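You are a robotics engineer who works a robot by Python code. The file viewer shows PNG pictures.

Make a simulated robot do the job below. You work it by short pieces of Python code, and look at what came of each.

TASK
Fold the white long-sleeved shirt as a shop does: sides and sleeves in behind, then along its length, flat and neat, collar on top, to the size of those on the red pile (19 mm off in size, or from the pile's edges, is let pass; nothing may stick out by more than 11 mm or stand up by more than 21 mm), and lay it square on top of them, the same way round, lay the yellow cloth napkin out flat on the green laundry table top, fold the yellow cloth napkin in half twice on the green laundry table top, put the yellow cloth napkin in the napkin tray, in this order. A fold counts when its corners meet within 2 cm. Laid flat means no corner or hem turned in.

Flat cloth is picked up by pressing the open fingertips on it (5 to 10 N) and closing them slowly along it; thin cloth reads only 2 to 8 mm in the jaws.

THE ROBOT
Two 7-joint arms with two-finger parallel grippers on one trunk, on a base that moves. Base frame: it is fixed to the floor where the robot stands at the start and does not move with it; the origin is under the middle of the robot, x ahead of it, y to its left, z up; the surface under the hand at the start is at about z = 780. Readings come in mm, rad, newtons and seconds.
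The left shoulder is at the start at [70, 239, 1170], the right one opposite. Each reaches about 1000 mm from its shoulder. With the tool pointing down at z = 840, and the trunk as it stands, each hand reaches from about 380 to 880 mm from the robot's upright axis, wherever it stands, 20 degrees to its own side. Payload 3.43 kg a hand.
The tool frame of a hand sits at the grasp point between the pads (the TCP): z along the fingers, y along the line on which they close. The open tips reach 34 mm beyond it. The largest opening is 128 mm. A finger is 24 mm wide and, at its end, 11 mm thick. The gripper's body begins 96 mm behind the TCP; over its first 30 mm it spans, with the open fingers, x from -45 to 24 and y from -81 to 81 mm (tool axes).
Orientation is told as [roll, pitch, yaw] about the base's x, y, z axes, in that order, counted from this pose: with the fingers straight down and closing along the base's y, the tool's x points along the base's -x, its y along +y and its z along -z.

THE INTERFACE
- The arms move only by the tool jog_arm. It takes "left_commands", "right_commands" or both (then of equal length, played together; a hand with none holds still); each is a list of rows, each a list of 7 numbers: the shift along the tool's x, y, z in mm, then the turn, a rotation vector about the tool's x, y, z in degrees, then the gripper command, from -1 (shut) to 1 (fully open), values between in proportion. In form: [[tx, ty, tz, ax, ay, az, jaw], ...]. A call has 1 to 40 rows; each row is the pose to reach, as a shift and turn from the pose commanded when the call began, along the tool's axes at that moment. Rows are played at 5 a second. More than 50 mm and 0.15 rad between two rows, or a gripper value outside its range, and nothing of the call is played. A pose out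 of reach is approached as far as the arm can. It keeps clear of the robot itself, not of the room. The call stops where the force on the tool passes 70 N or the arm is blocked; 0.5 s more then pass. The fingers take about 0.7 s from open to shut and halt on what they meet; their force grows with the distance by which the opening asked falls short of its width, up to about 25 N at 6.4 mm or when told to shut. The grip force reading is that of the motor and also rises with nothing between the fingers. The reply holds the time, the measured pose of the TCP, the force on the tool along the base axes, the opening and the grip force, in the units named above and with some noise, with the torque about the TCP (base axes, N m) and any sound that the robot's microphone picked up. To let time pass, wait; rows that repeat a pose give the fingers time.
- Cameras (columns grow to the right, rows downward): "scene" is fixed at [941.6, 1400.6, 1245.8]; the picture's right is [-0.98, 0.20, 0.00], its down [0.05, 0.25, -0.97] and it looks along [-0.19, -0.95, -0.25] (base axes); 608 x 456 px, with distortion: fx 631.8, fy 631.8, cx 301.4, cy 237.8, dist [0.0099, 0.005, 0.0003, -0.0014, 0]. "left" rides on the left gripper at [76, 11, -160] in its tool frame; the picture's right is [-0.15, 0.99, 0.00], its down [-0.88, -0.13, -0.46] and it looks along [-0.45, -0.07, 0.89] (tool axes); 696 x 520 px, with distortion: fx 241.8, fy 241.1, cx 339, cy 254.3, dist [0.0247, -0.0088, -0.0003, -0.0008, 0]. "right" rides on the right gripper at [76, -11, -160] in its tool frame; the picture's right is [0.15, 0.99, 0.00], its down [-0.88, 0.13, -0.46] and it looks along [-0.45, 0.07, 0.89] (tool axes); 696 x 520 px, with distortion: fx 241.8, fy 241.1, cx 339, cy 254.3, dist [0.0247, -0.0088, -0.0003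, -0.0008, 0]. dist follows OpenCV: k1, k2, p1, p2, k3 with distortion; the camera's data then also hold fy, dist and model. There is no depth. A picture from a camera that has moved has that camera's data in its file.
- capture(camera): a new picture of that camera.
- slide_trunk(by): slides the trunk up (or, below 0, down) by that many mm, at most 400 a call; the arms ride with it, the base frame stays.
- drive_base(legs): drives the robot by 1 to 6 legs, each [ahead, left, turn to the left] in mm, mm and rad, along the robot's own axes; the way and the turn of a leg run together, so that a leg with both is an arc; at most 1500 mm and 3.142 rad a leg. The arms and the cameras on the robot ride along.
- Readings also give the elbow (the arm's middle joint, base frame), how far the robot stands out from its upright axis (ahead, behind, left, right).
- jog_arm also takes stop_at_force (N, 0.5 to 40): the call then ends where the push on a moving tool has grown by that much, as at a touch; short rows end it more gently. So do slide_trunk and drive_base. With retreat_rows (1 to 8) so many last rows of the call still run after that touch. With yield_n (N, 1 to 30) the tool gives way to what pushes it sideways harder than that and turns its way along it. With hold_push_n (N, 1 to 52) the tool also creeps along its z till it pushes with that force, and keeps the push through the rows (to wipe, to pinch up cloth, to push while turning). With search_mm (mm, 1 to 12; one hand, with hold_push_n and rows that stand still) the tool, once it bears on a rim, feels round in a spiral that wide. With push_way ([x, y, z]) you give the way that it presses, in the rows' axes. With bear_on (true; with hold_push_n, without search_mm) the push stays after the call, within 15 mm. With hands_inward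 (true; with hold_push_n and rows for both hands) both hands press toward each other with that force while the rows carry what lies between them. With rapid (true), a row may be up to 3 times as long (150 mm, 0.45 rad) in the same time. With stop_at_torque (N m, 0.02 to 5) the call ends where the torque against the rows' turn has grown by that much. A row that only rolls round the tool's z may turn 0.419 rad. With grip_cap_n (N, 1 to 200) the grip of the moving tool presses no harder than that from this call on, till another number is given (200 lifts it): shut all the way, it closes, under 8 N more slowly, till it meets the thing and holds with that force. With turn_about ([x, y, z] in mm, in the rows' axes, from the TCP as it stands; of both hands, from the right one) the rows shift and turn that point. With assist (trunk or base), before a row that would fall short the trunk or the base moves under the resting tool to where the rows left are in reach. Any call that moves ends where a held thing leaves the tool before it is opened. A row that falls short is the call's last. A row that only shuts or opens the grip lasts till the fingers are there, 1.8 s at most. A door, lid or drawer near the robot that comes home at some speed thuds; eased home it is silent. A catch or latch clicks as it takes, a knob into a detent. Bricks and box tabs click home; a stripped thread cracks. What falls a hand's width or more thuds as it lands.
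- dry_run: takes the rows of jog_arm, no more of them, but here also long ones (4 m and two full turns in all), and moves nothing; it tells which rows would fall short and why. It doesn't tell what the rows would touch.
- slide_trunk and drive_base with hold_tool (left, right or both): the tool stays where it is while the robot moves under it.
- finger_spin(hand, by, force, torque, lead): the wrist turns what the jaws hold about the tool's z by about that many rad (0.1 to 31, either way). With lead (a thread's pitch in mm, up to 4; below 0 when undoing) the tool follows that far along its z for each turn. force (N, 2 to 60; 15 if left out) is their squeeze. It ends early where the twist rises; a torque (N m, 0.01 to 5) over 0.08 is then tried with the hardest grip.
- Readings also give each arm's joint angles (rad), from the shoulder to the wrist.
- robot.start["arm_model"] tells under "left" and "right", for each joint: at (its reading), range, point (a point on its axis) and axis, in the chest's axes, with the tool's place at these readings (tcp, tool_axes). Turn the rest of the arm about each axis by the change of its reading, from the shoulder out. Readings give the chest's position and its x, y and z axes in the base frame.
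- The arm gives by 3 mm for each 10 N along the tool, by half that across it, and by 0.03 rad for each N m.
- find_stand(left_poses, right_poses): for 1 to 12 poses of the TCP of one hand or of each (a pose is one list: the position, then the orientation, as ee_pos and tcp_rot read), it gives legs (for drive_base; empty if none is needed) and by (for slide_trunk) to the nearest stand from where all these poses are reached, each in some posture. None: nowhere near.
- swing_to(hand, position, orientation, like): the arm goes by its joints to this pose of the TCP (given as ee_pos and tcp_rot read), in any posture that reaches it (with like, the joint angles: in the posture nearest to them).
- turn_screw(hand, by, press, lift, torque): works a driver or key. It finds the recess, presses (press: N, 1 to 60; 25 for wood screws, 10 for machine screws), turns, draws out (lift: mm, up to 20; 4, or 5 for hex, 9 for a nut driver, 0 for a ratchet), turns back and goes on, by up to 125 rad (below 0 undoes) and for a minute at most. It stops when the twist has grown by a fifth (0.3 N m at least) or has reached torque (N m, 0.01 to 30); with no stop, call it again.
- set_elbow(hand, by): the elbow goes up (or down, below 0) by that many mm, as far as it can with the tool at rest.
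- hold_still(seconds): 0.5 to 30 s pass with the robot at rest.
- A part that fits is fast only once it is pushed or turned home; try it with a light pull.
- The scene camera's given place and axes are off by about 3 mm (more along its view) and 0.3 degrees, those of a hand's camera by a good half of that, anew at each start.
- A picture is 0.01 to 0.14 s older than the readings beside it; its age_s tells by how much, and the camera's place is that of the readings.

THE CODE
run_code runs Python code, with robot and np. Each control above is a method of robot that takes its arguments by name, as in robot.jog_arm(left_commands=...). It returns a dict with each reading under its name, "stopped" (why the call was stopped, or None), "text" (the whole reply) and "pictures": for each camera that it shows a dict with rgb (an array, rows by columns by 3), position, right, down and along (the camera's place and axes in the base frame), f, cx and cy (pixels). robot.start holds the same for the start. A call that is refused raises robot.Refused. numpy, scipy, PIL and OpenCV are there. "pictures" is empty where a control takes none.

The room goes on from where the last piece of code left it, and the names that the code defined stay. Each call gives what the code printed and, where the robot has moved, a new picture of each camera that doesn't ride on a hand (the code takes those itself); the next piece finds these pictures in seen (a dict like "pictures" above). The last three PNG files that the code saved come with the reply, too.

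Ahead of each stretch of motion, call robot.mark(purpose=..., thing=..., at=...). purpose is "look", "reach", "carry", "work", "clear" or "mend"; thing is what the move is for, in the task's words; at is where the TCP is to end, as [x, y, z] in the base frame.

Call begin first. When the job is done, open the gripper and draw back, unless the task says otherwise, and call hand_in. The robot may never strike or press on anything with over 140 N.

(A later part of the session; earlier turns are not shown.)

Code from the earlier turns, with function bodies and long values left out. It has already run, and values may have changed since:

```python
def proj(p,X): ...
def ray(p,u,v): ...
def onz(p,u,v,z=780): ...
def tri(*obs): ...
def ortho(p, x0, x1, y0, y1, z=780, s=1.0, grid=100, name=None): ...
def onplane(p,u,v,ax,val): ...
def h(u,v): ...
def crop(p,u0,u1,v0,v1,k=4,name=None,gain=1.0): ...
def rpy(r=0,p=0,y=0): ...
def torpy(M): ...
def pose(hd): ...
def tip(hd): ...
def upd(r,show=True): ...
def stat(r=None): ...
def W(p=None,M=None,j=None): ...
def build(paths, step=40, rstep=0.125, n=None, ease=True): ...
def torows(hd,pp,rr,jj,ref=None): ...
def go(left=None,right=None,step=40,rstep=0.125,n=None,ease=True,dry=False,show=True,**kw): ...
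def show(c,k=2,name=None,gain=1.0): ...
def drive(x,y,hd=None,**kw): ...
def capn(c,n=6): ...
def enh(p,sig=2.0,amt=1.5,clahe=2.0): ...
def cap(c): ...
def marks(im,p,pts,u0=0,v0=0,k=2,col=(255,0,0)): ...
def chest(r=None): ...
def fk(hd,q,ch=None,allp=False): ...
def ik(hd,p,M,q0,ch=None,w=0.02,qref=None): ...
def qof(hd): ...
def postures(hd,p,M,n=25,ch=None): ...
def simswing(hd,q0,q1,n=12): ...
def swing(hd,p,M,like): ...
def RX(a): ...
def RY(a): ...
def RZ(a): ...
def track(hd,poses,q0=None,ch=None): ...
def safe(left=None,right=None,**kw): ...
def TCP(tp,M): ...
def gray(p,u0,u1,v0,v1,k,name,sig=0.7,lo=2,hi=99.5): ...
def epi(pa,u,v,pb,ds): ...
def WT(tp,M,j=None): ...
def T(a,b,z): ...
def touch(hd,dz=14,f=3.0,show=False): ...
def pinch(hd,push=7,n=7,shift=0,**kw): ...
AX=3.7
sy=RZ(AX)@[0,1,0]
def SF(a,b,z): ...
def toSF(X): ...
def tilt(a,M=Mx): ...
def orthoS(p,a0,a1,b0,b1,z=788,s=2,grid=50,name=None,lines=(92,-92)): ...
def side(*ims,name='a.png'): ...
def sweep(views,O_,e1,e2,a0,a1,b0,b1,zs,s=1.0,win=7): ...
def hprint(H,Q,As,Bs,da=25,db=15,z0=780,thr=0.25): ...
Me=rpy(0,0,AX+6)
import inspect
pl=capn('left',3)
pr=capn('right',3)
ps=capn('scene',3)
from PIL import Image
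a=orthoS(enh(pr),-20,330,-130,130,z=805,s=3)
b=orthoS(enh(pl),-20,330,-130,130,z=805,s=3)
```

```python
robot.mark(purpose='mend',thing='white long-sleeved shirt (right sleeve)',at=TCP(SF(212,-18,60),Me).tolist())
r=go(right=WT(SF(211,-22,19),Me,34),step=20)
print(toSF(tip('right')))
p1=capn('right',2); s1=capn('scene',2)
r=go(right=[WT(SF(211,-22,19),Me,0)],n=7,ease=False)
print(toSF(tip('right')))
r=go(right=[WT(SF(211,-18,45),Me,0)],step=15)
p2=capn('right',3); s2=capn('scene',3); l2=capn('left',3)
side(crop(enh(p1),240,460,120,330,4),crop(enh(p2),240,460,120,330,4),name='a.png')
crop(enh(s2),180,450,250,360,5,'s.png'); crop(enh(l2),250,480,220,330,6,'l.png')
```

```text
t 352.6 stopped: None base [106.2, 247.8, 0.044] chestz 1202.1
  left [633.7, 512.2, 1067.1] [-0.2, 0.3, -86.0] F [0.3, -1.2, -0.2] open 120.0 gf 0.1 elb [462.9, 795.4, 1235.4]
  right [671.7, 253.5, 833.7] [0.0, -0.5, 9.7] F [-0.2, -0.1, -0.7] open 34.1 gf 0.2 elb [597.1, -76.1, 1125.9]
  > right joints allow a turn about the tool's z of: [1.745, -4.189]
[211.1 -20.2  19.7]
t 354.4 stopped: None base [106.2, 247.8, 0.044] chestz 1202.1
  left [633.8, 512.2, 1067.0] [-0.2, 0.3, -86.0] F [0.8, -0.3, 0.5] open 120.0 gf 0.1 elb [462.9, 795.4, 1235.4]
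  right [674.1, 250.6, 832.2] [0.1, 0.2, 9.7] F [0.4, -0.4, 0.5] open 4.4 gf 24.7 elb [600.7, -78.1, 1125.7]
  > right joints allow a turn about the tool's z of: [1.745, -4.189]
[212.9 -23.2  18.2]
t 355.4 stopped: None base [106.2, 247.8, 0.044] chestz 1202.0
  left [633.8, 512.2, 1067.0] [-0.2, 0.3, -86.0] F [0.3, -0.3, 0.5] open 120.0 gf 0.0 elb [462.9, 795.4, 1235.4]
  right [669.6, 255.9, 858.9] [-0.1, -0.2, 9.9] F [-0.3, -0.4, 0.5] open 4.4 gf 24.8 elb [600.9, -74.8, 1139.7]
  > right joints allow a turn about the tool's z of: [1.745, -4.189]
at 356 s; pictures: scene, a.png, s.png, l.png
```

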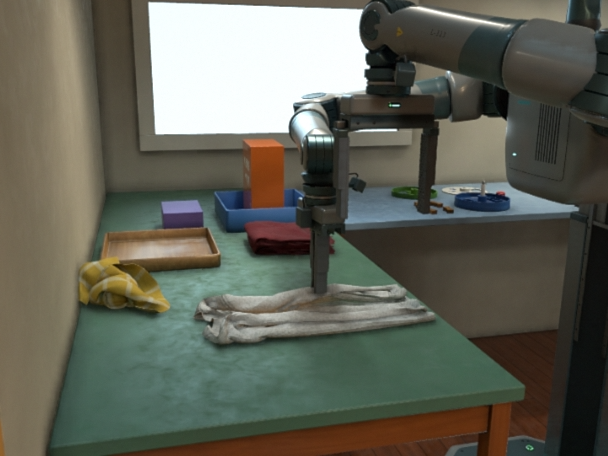

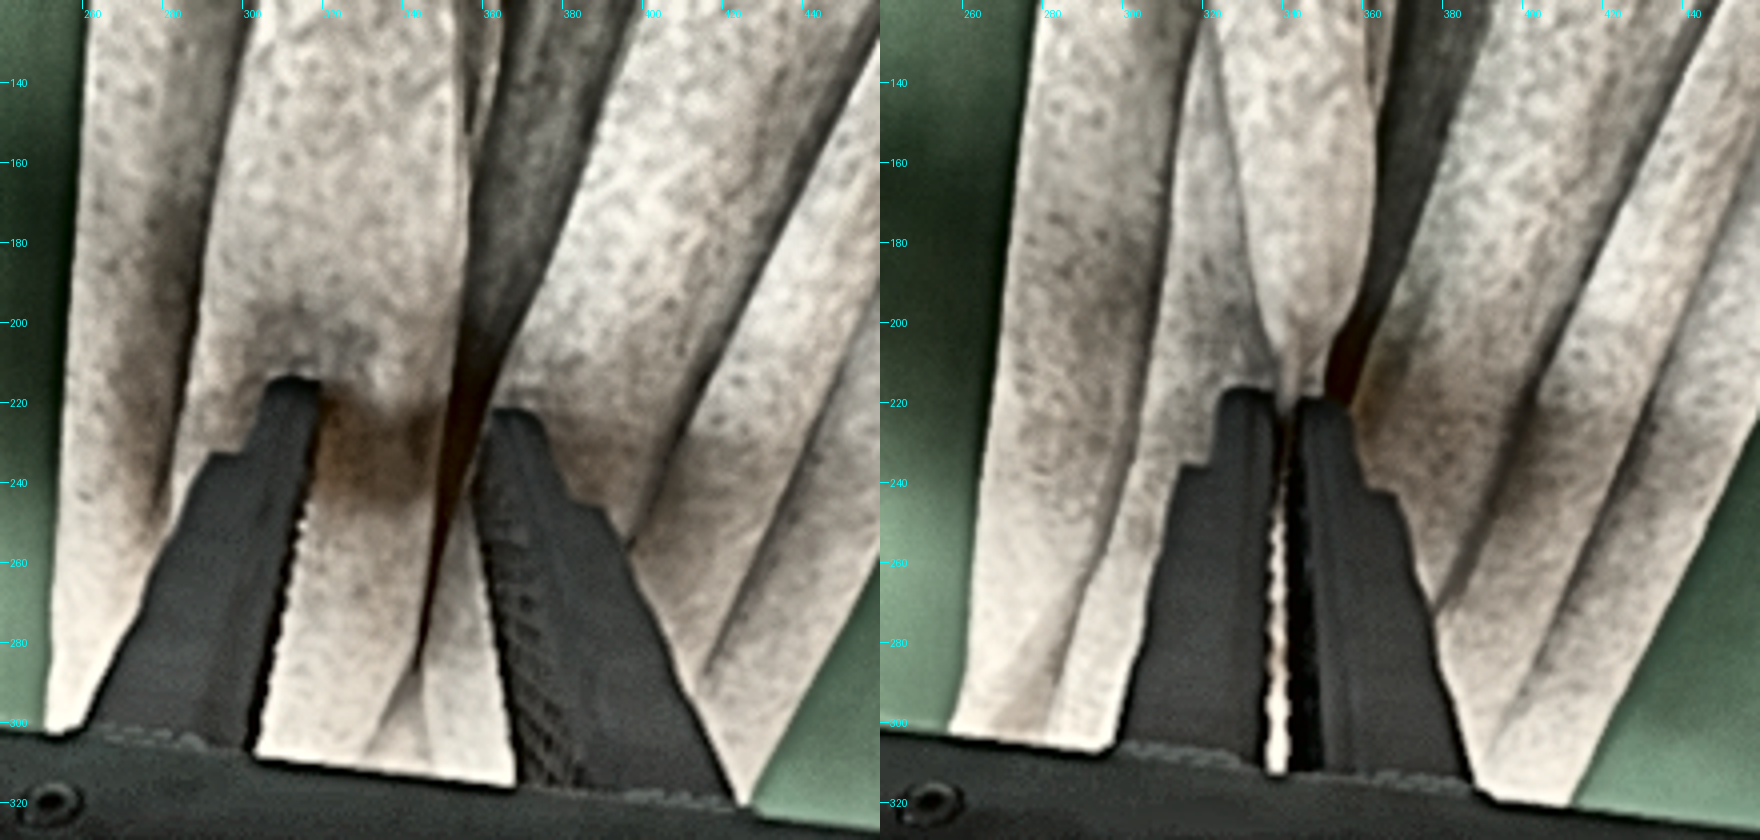

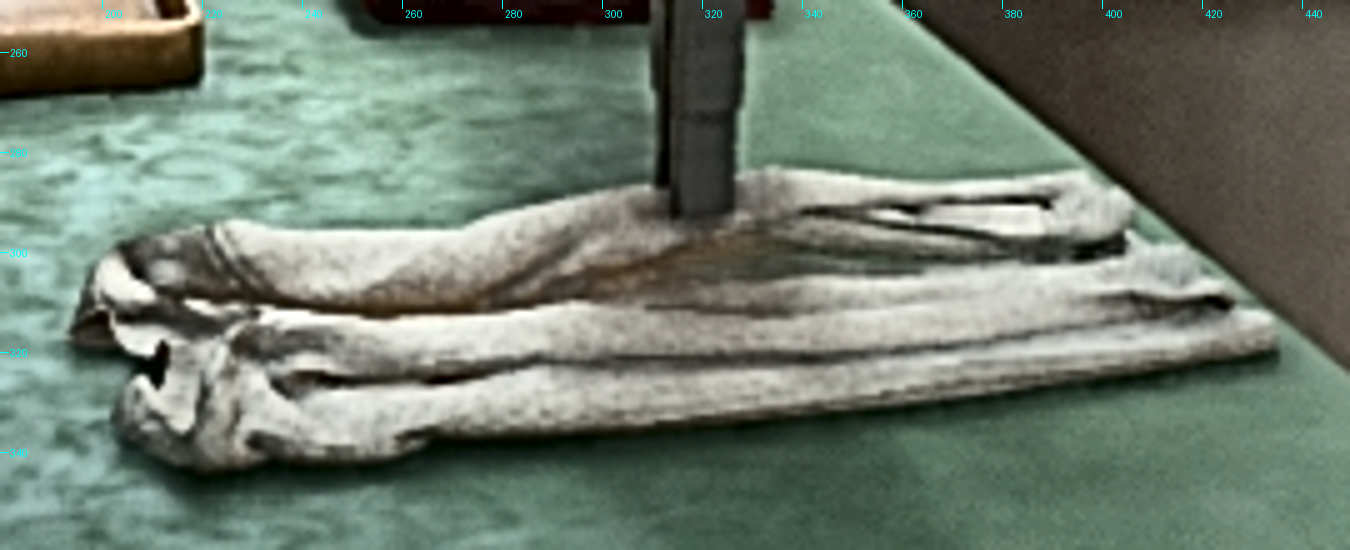

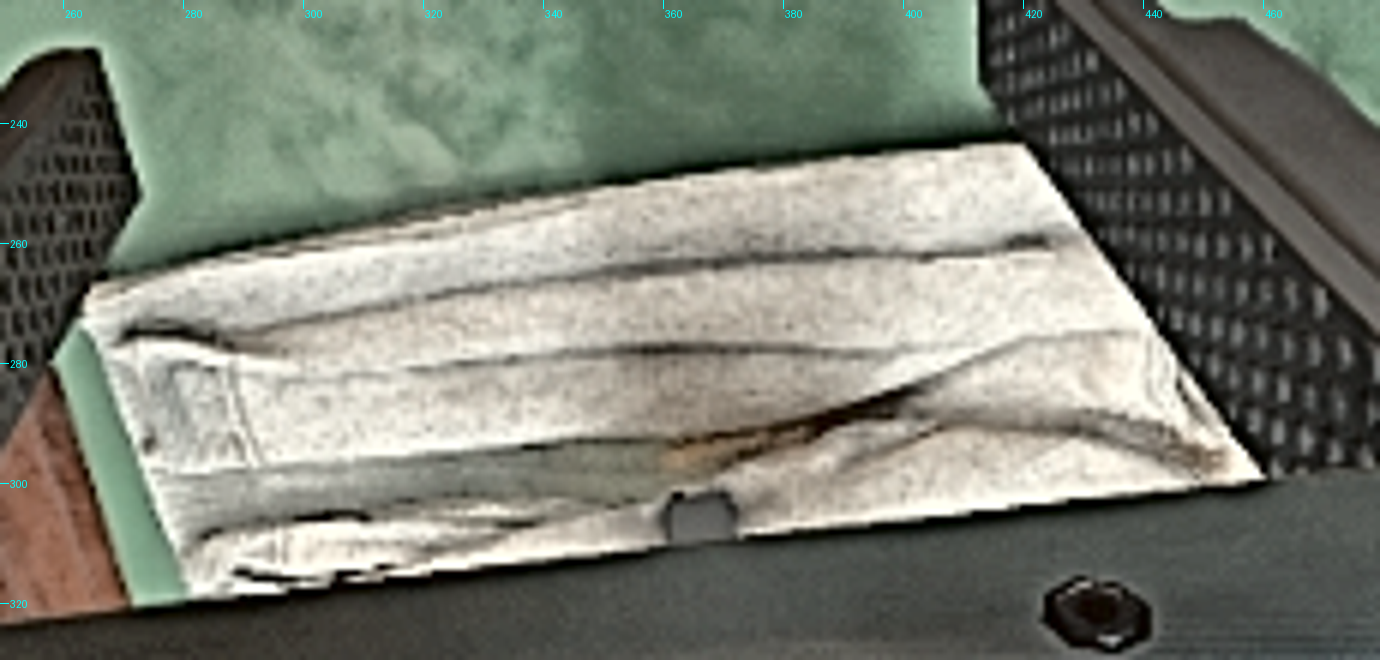

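```python
r=go(right=[WT(SF(211,-5,78),Me,0)],step=15)
p3=capn('right',3); s3=capn('scene',3); l3=capn('left',3)
crop(enh(p3),220,520,0,330,4,'a.png')
crop(enh(s3),180,450,250,360,5,'s.png'); crop(enh(l3),250,480,220,330,6,'l.png')
```

```text
t 356.7 stopped: None base [106.2, 247.8, 0.044] chestz 1201.6
  left [633.9, 512.3, 1067.0] [-0.2, 0.3, -86.0] F [0.8, -0.2, -0.3] open 120.0 gf 0.0 elb [462.4, 795.7, 1236.0]
  right [672.1, 269.1, 889.8] [0.1, 0.2, 9.7] F [-0.6, 0.1, -1.5] open 4.4 gf 24.9 elb [603.0, -62.3, 1158.7]
  > right joints allow a turn about the tool's z of: [1.745, -4.189]
at 357 s; pictures: scene, a.png, s.png, l.png
```

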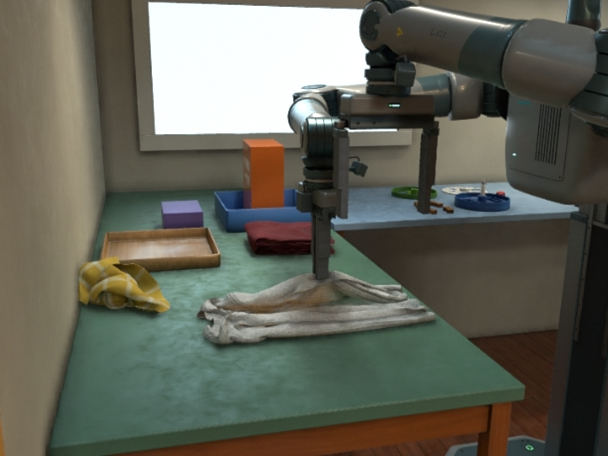

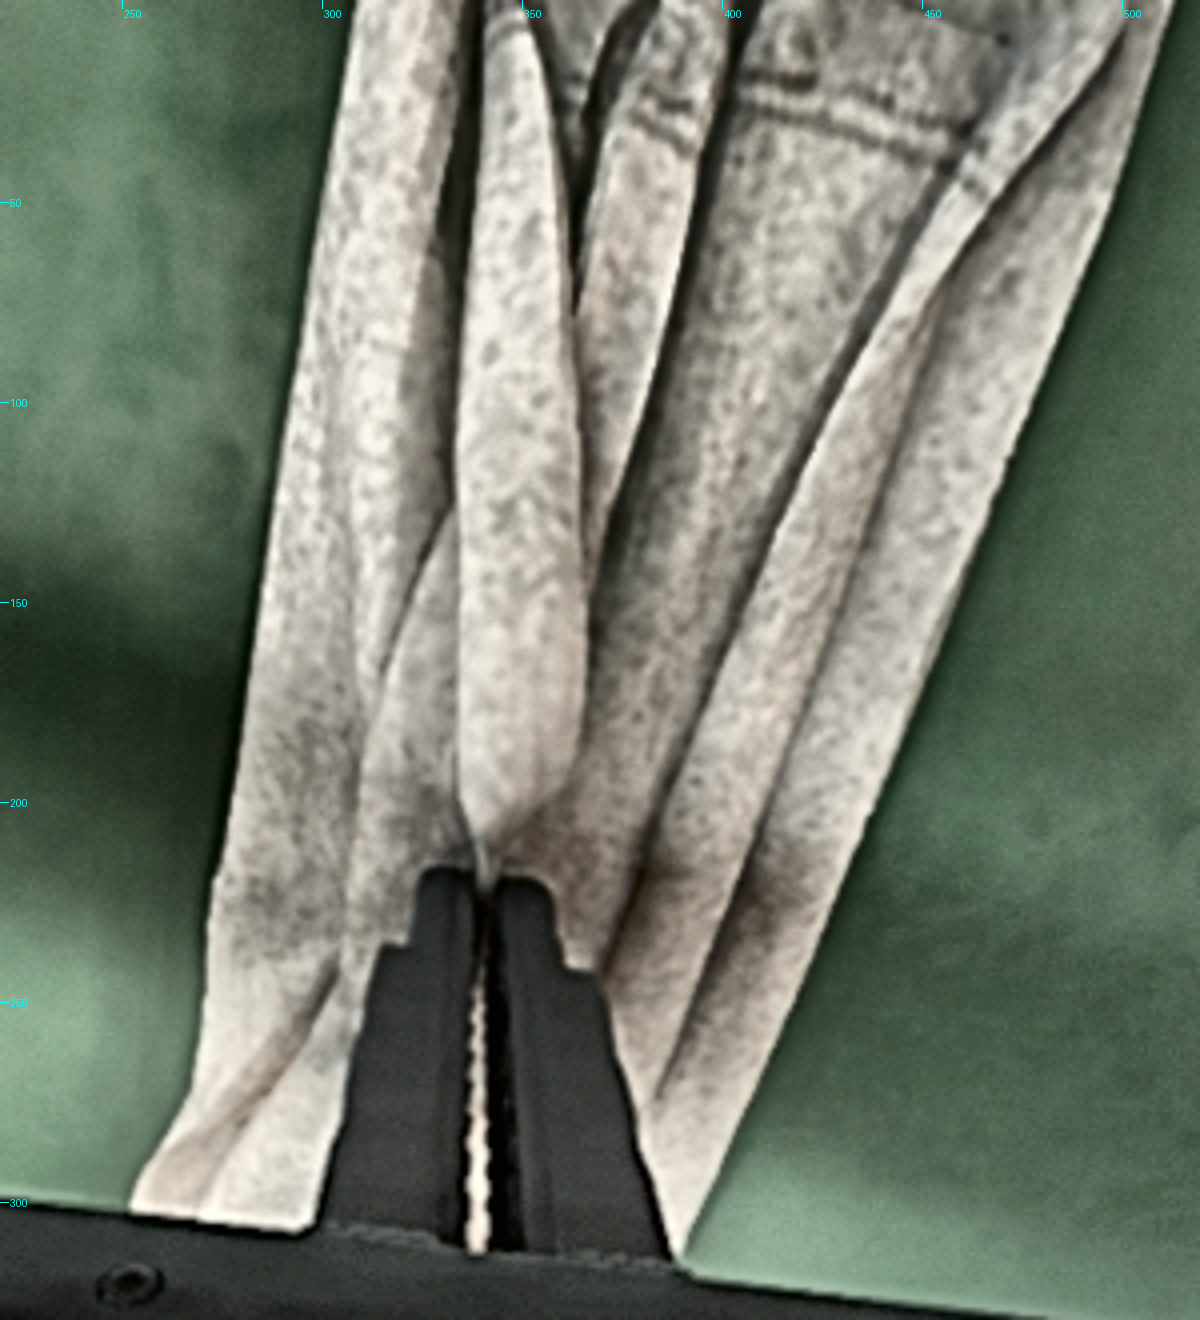

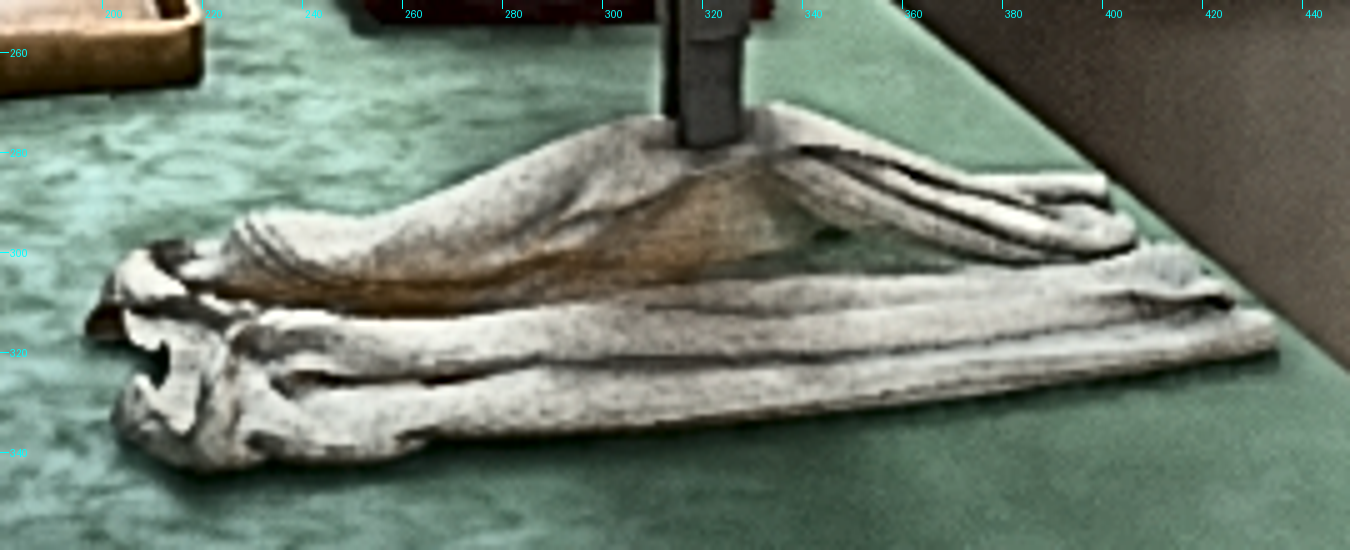

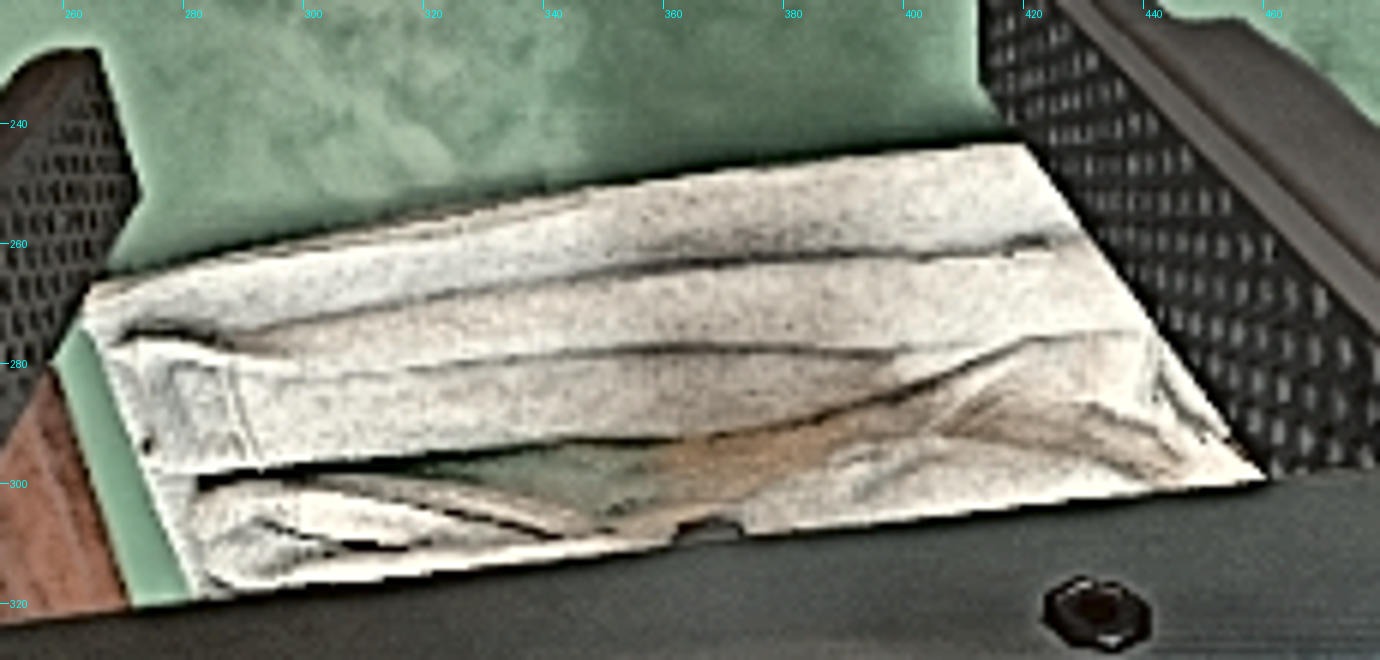

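```python
orthoS(enh(p3),-20,450,-130,130,z=790,s=2,name='b.png')
Mt=tilt(-20,Me) 
print(Mt[:,2], 'tool z; b comp',Mt[:,2]@sy)
if Mt[:,2]@sy<0: Mt=tilt(20,Me)
# fingers point inward (+b) as the edge is laid outward
print(Mt[:,2]@sy)
r=safe(right=[WT(SF(211,-40,62),Me,0),WT(SF(211,-66,34),Mt,0)],step=15)
p4=capn('right',3); s4=capn('scene',3); l4=capn('left',3)
side(crop(enh(p4),220,560,0,330,3),orthoS(enh(p4),-20,450,-130,130,z=795,s=2),orthoS(enh(p3),-20,450,-130,130,z=790,s=2),name='a.png')
crop(enh(s4),180,450,250,360,5,'s.png'); crop(enh(l4),250,480,220,330,6,'l.png')
```

```text
[ 0.02207135 -0.34130724 -0.93969262] tool z; b comp -0.34202014332566877
0.34202014332566877
dry 7 every row is in reach
t 358.7 stopped: None base [106.2, 247.8, 0.044] chestz 1198.2
  left [633.9, 511.8, 1067.1] [-0.2, 0.3, -86.0] F [-0.1, -0.2, 0.3] open 120.0 gf 0.0 elb [462.8, 797.9, 1236.7]
  right [674.9, 195.3, 848.5] [19.8, -2.1, 9.5] F [-0.5, 0.0, 0.0] open 4.1 gf 25.2 elb [549.9, -197.1, 1107.7]
  > right joints allow a turn about the tool's z of: [1.92, -4.014]
at 359 s; pictures: scene, b.png, s.png, l.png
```

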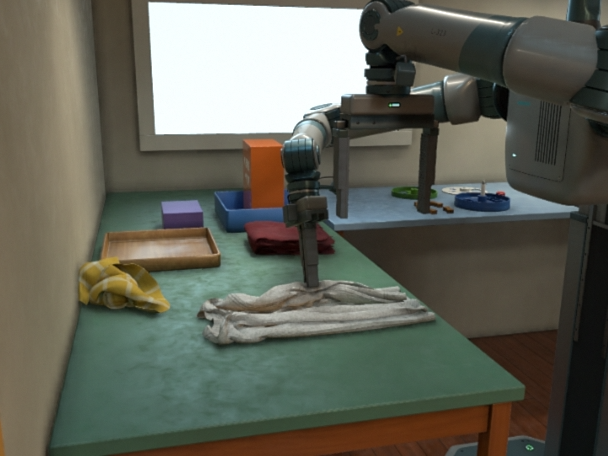

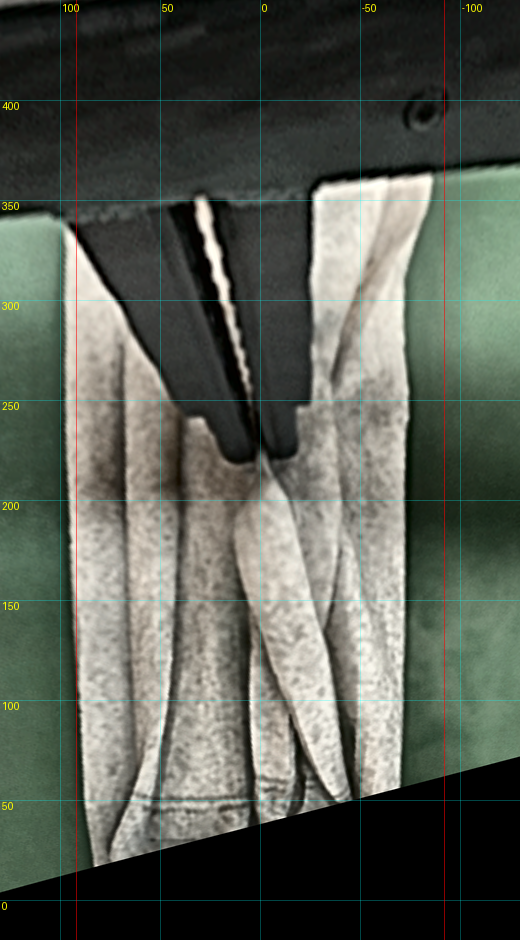

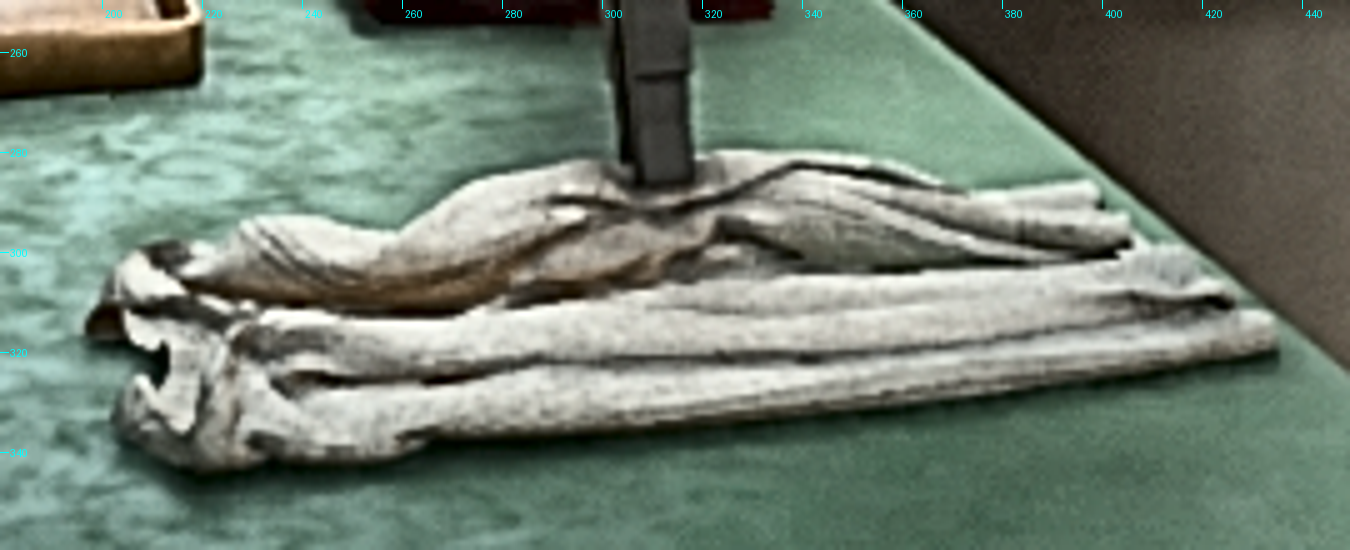

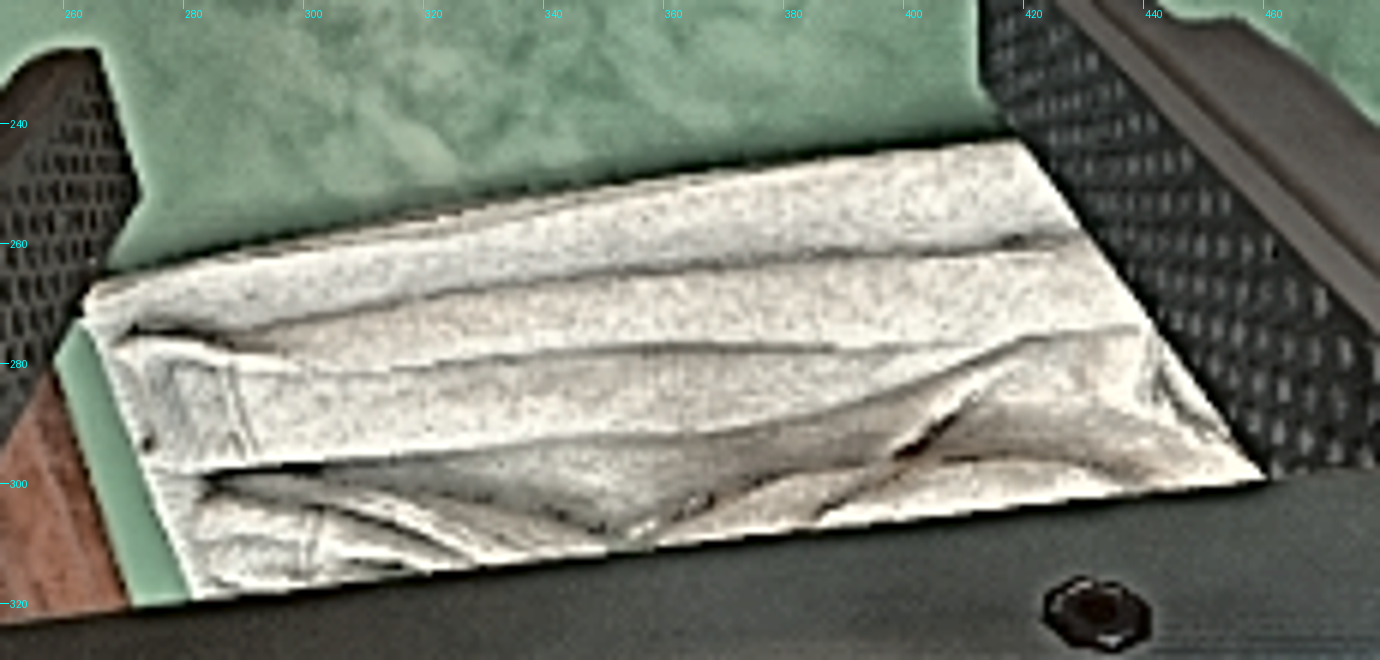

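View a.png

```text
The path a.png is not an absolute path, it should start with `/`. Maybe you meant /a.png?
```

```python
side(crop(enh(p4),220,560,0,330,3),orthoS(enh(p4),-20,450,-130,130,z=795,s=2),orthoS(enh(p3),-20,450,-130,130,z=790,s=2),name='a.png')
import os; print(os.getcwd())
```

```text
/workdir/runs/start0
at 359 s; pictures: none, as the robot has not moved
```

View /workdir/runs/start0/a.png

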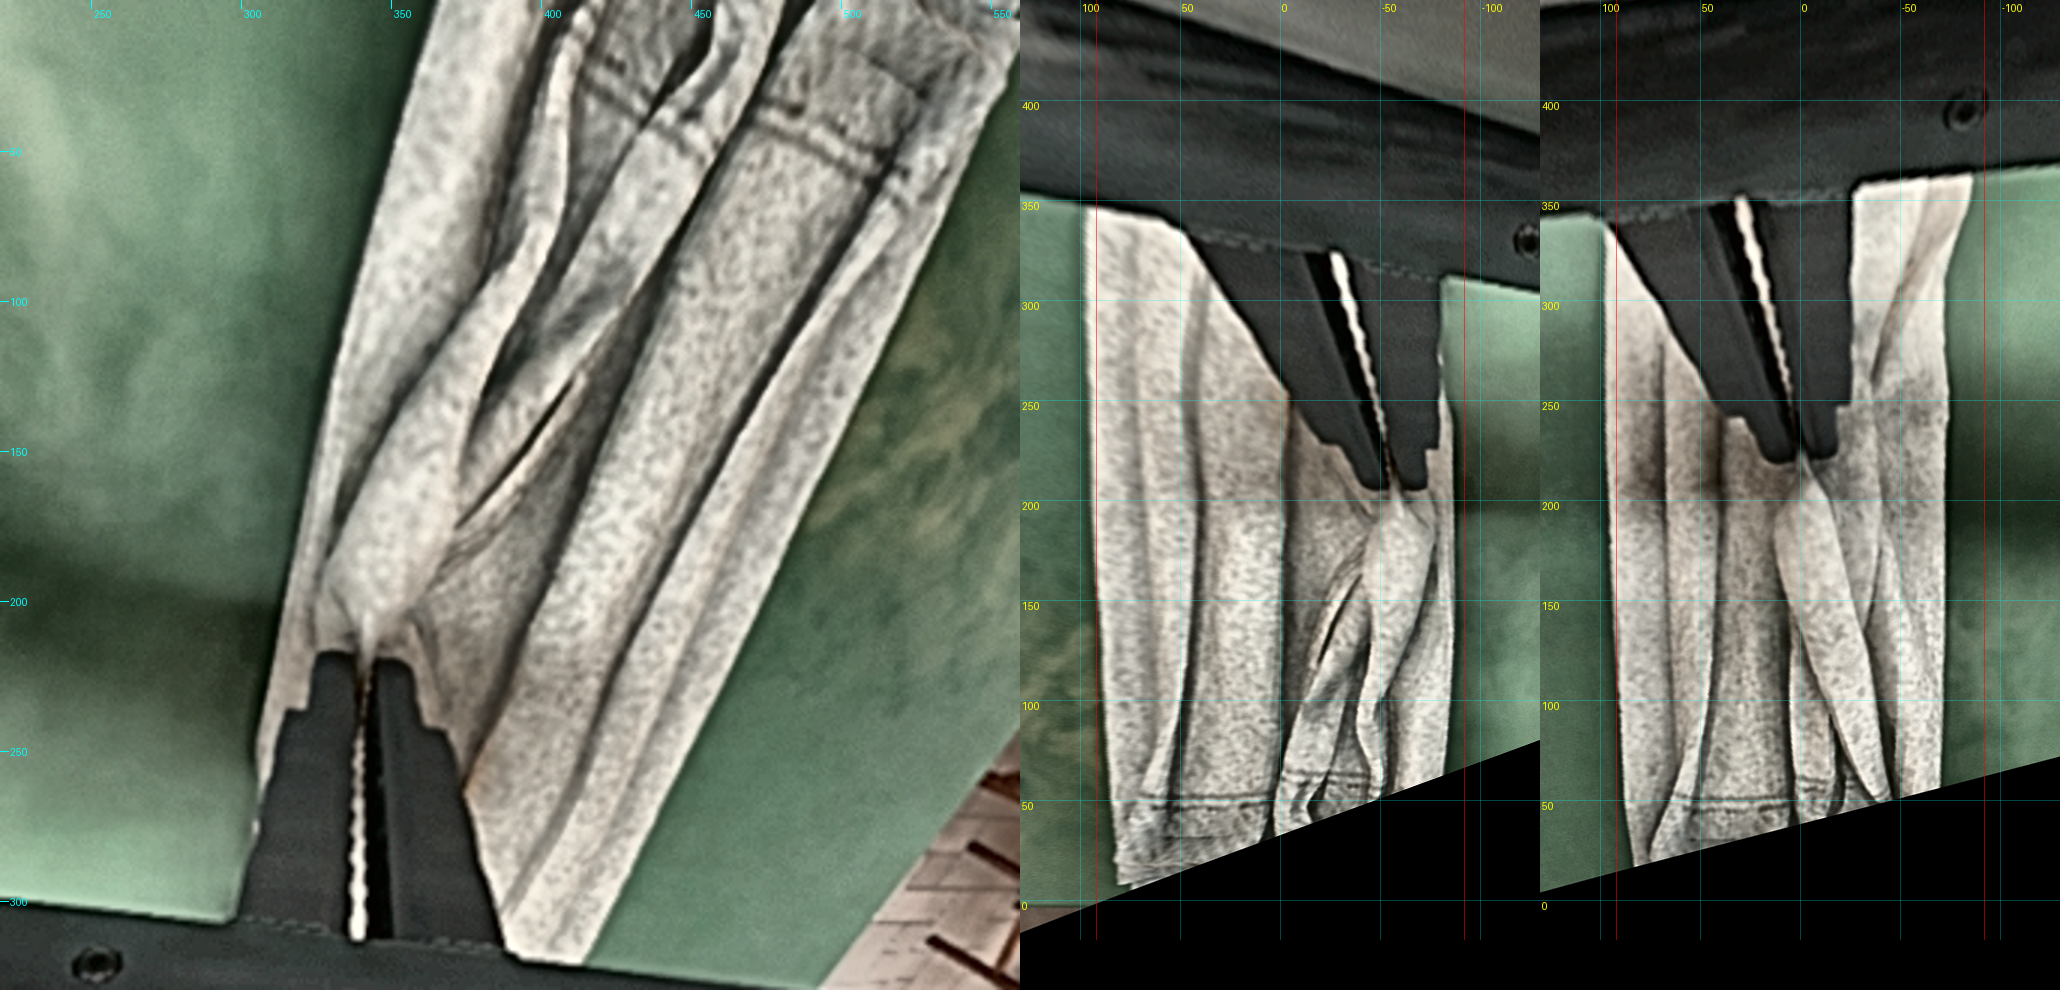

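```python
r=go(right=[WT(SF(211,-45,34),Me,0),WT(SF(211,-20,21),Me,0)],step=12)
p5=capn('right',3); s5=capn('scene',3); l5=capn('left',3)
side(crop(enh(p5),220,560,0,330,3),orthoS(enh(p5),-20,450,-130,130,z=795,s=2),name='a.png')
crop(enh(s5),180,450,250,360,5,'s.png'); crop(enh(l5),250,480,220,330,6,'l.png')
```

```text
t 360.6 stopped: None base [106.2, 247.8, 0.044] chestz 1198.2
  left [633.8, 512.2, 1067.1] [-0.2, 0.3, -86.0] F [0.2, -0.7, -0.2] open 120.0 gf 0.0 elb [462.8, 797.9, 1236.7]
  right [672.7, 251.5, 833.1] [-0.1, 0.0, 9.7] F [0.0, 0.1, 0.8] open 4.1 gf 25.5 elb [599.6, -76.2, 1126.8]
  > right joints allow a turn about the tool's z of: [1.745, -4.189]
at 361 s; pictures: scene, a.png, s.png, l.png
```

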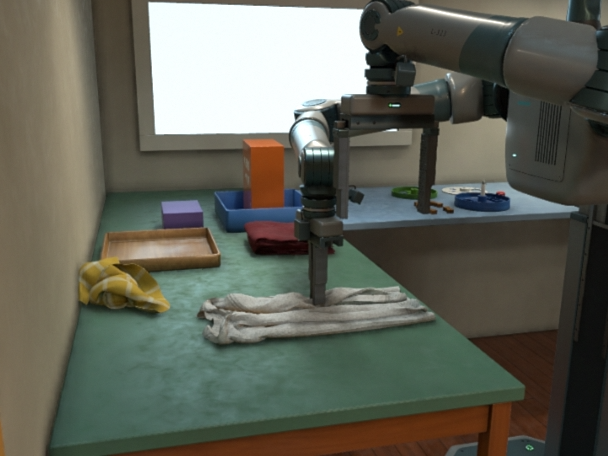

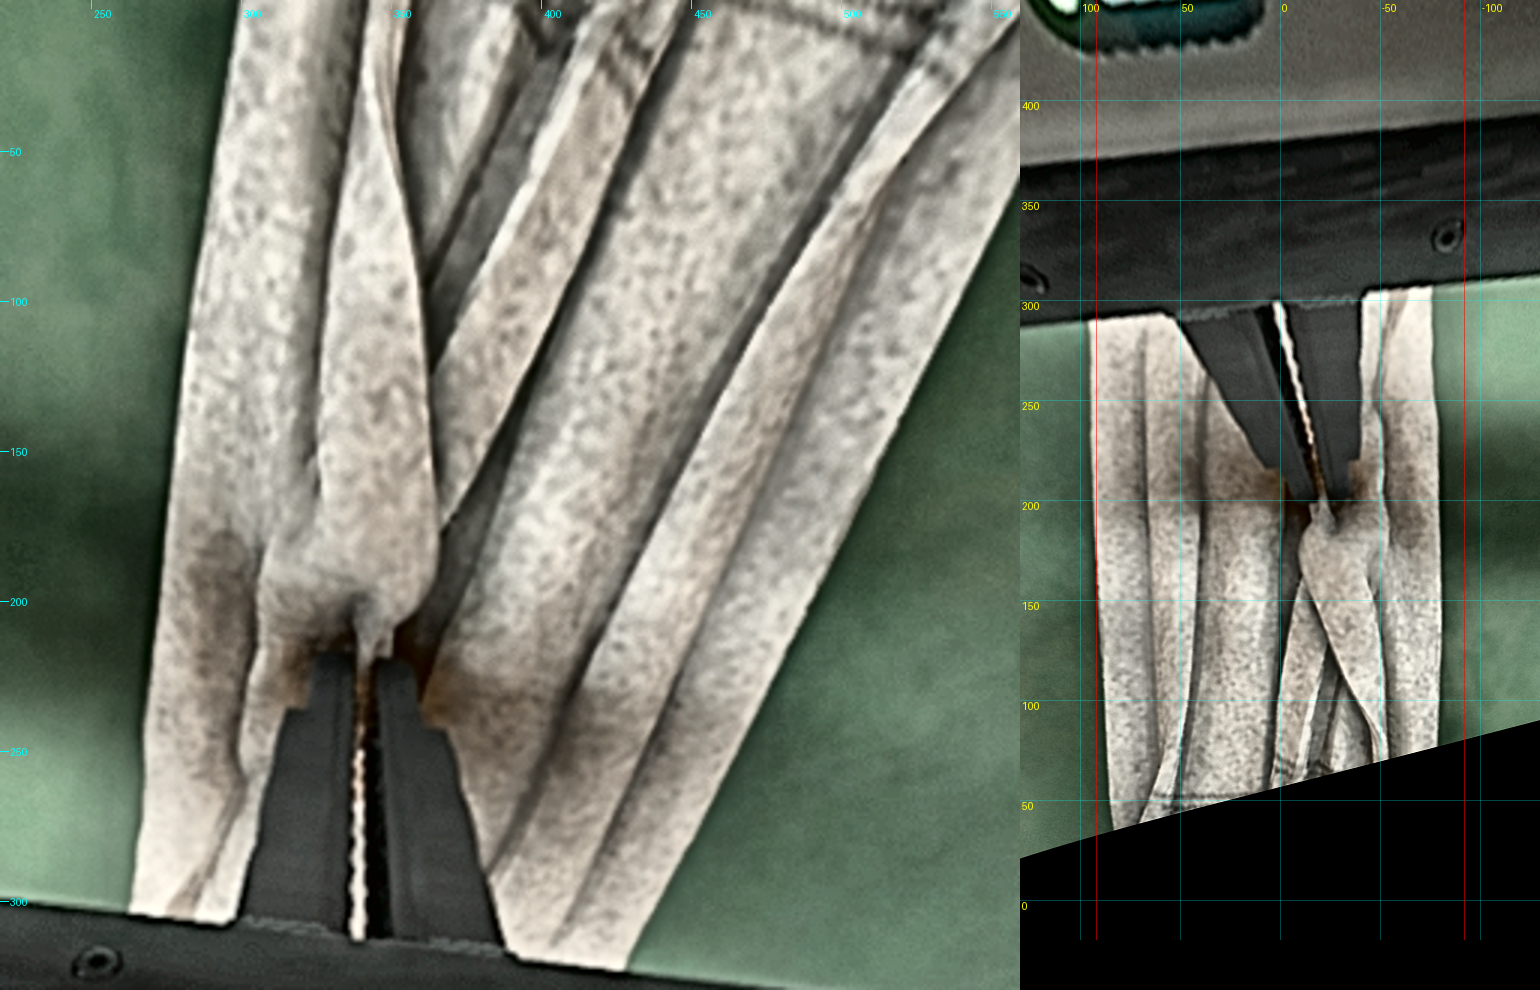

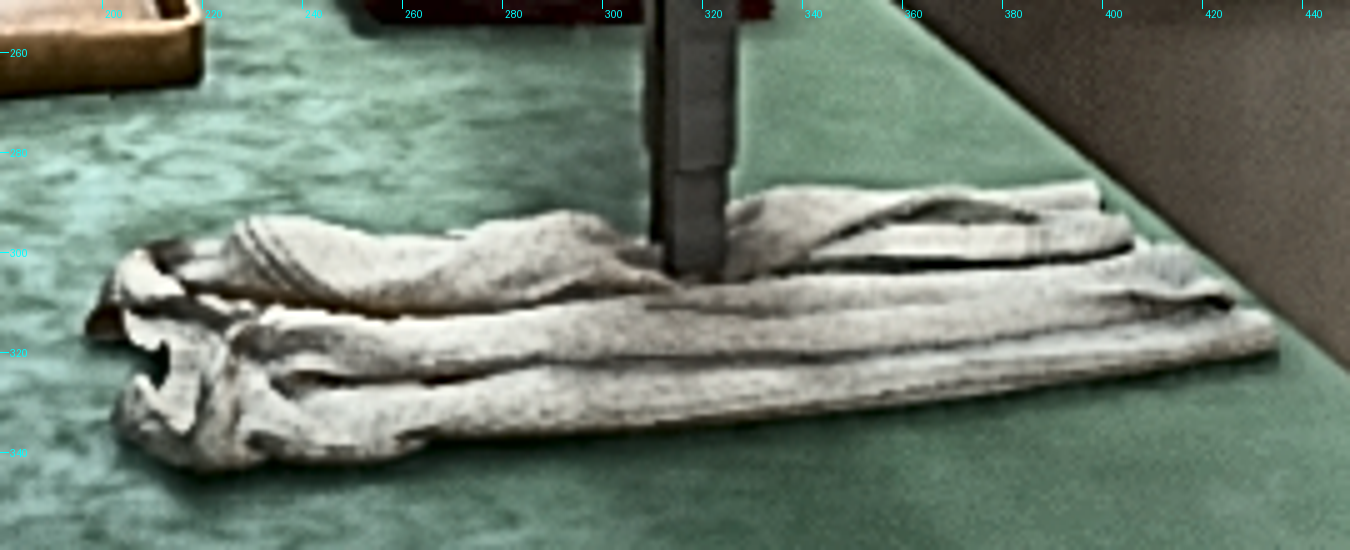

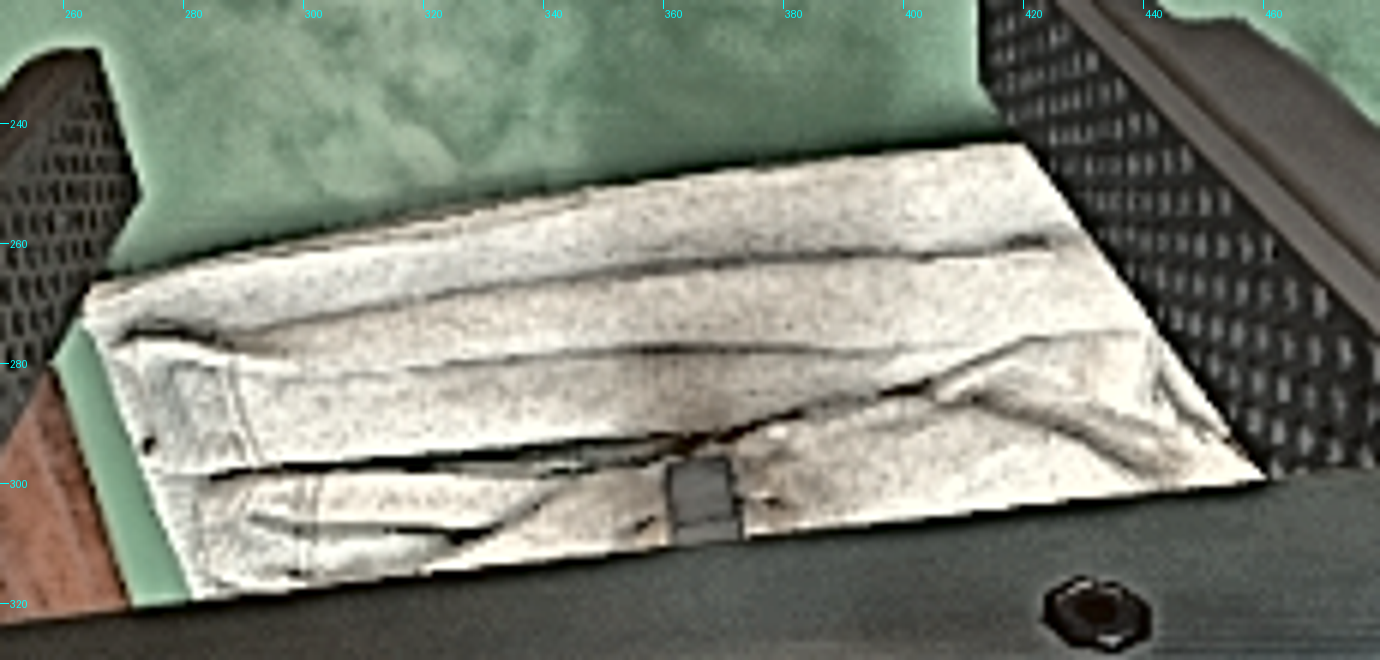

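```python
r=go(right=[WT(SF(208,-34,22),Me,0)],step=8,show=False)
r=go(right=[WT(SF(208,-34,22),Me,26)],n=3,show=False)
robot.mark(purpose='clear',thing='white long-sleeved shirt',at=TCP(SF(300,-120,250),rpy(0,0,AX+90)).tolist())
Mo=rpy(0,0,AX+40)
r=safe(right=[WT(SF(208,-34,70),Me,30),WT(SF(330,-40,240),Me,120)],
       left=[WT(SF(200,235,250),pose('left')[1],120),WT(SF(240,190,250),pose('left')[1],120)],step=35)
p6=capn('right',4); s6=capn('scene',3); l6=capn('left',4)
side(orthoS(enh(p6),-20,480,-130,130,z=798,s=2.6),orthoS(enh(l6),-20,480,-130,130,z=798,s=2.6),name='a.png')
crop(enh(s6),180,450,250,360,5,'s.png')
```

```text
dry 9 every row is in reach
t 370.1 stopped: None base [106.2, 247.8, 0.044] chestz 1200.0
  left [685.5, 463.4, 1064.1] [-0.2, 0.3, -86.0] F [0.4, -0.3, 0.4] open 120.0 gf 0.1 elb [505.9, 744.2, 1239.0]
  right [792.7, 241.9, 1052.8] [0.2, 0.1, 9.8] F [0.0, 0.1, -0.4] open 120.4 gf 0.0 elb [605.9, -43.7, 1254.3]
  > left joints allow a turn about the tool's z of: [2.618, -3.316]
  > right joints allow a turn about the tool's z of: [2.094, -3.84]
at 370 s; pictures: scene, a.png, s.png
```

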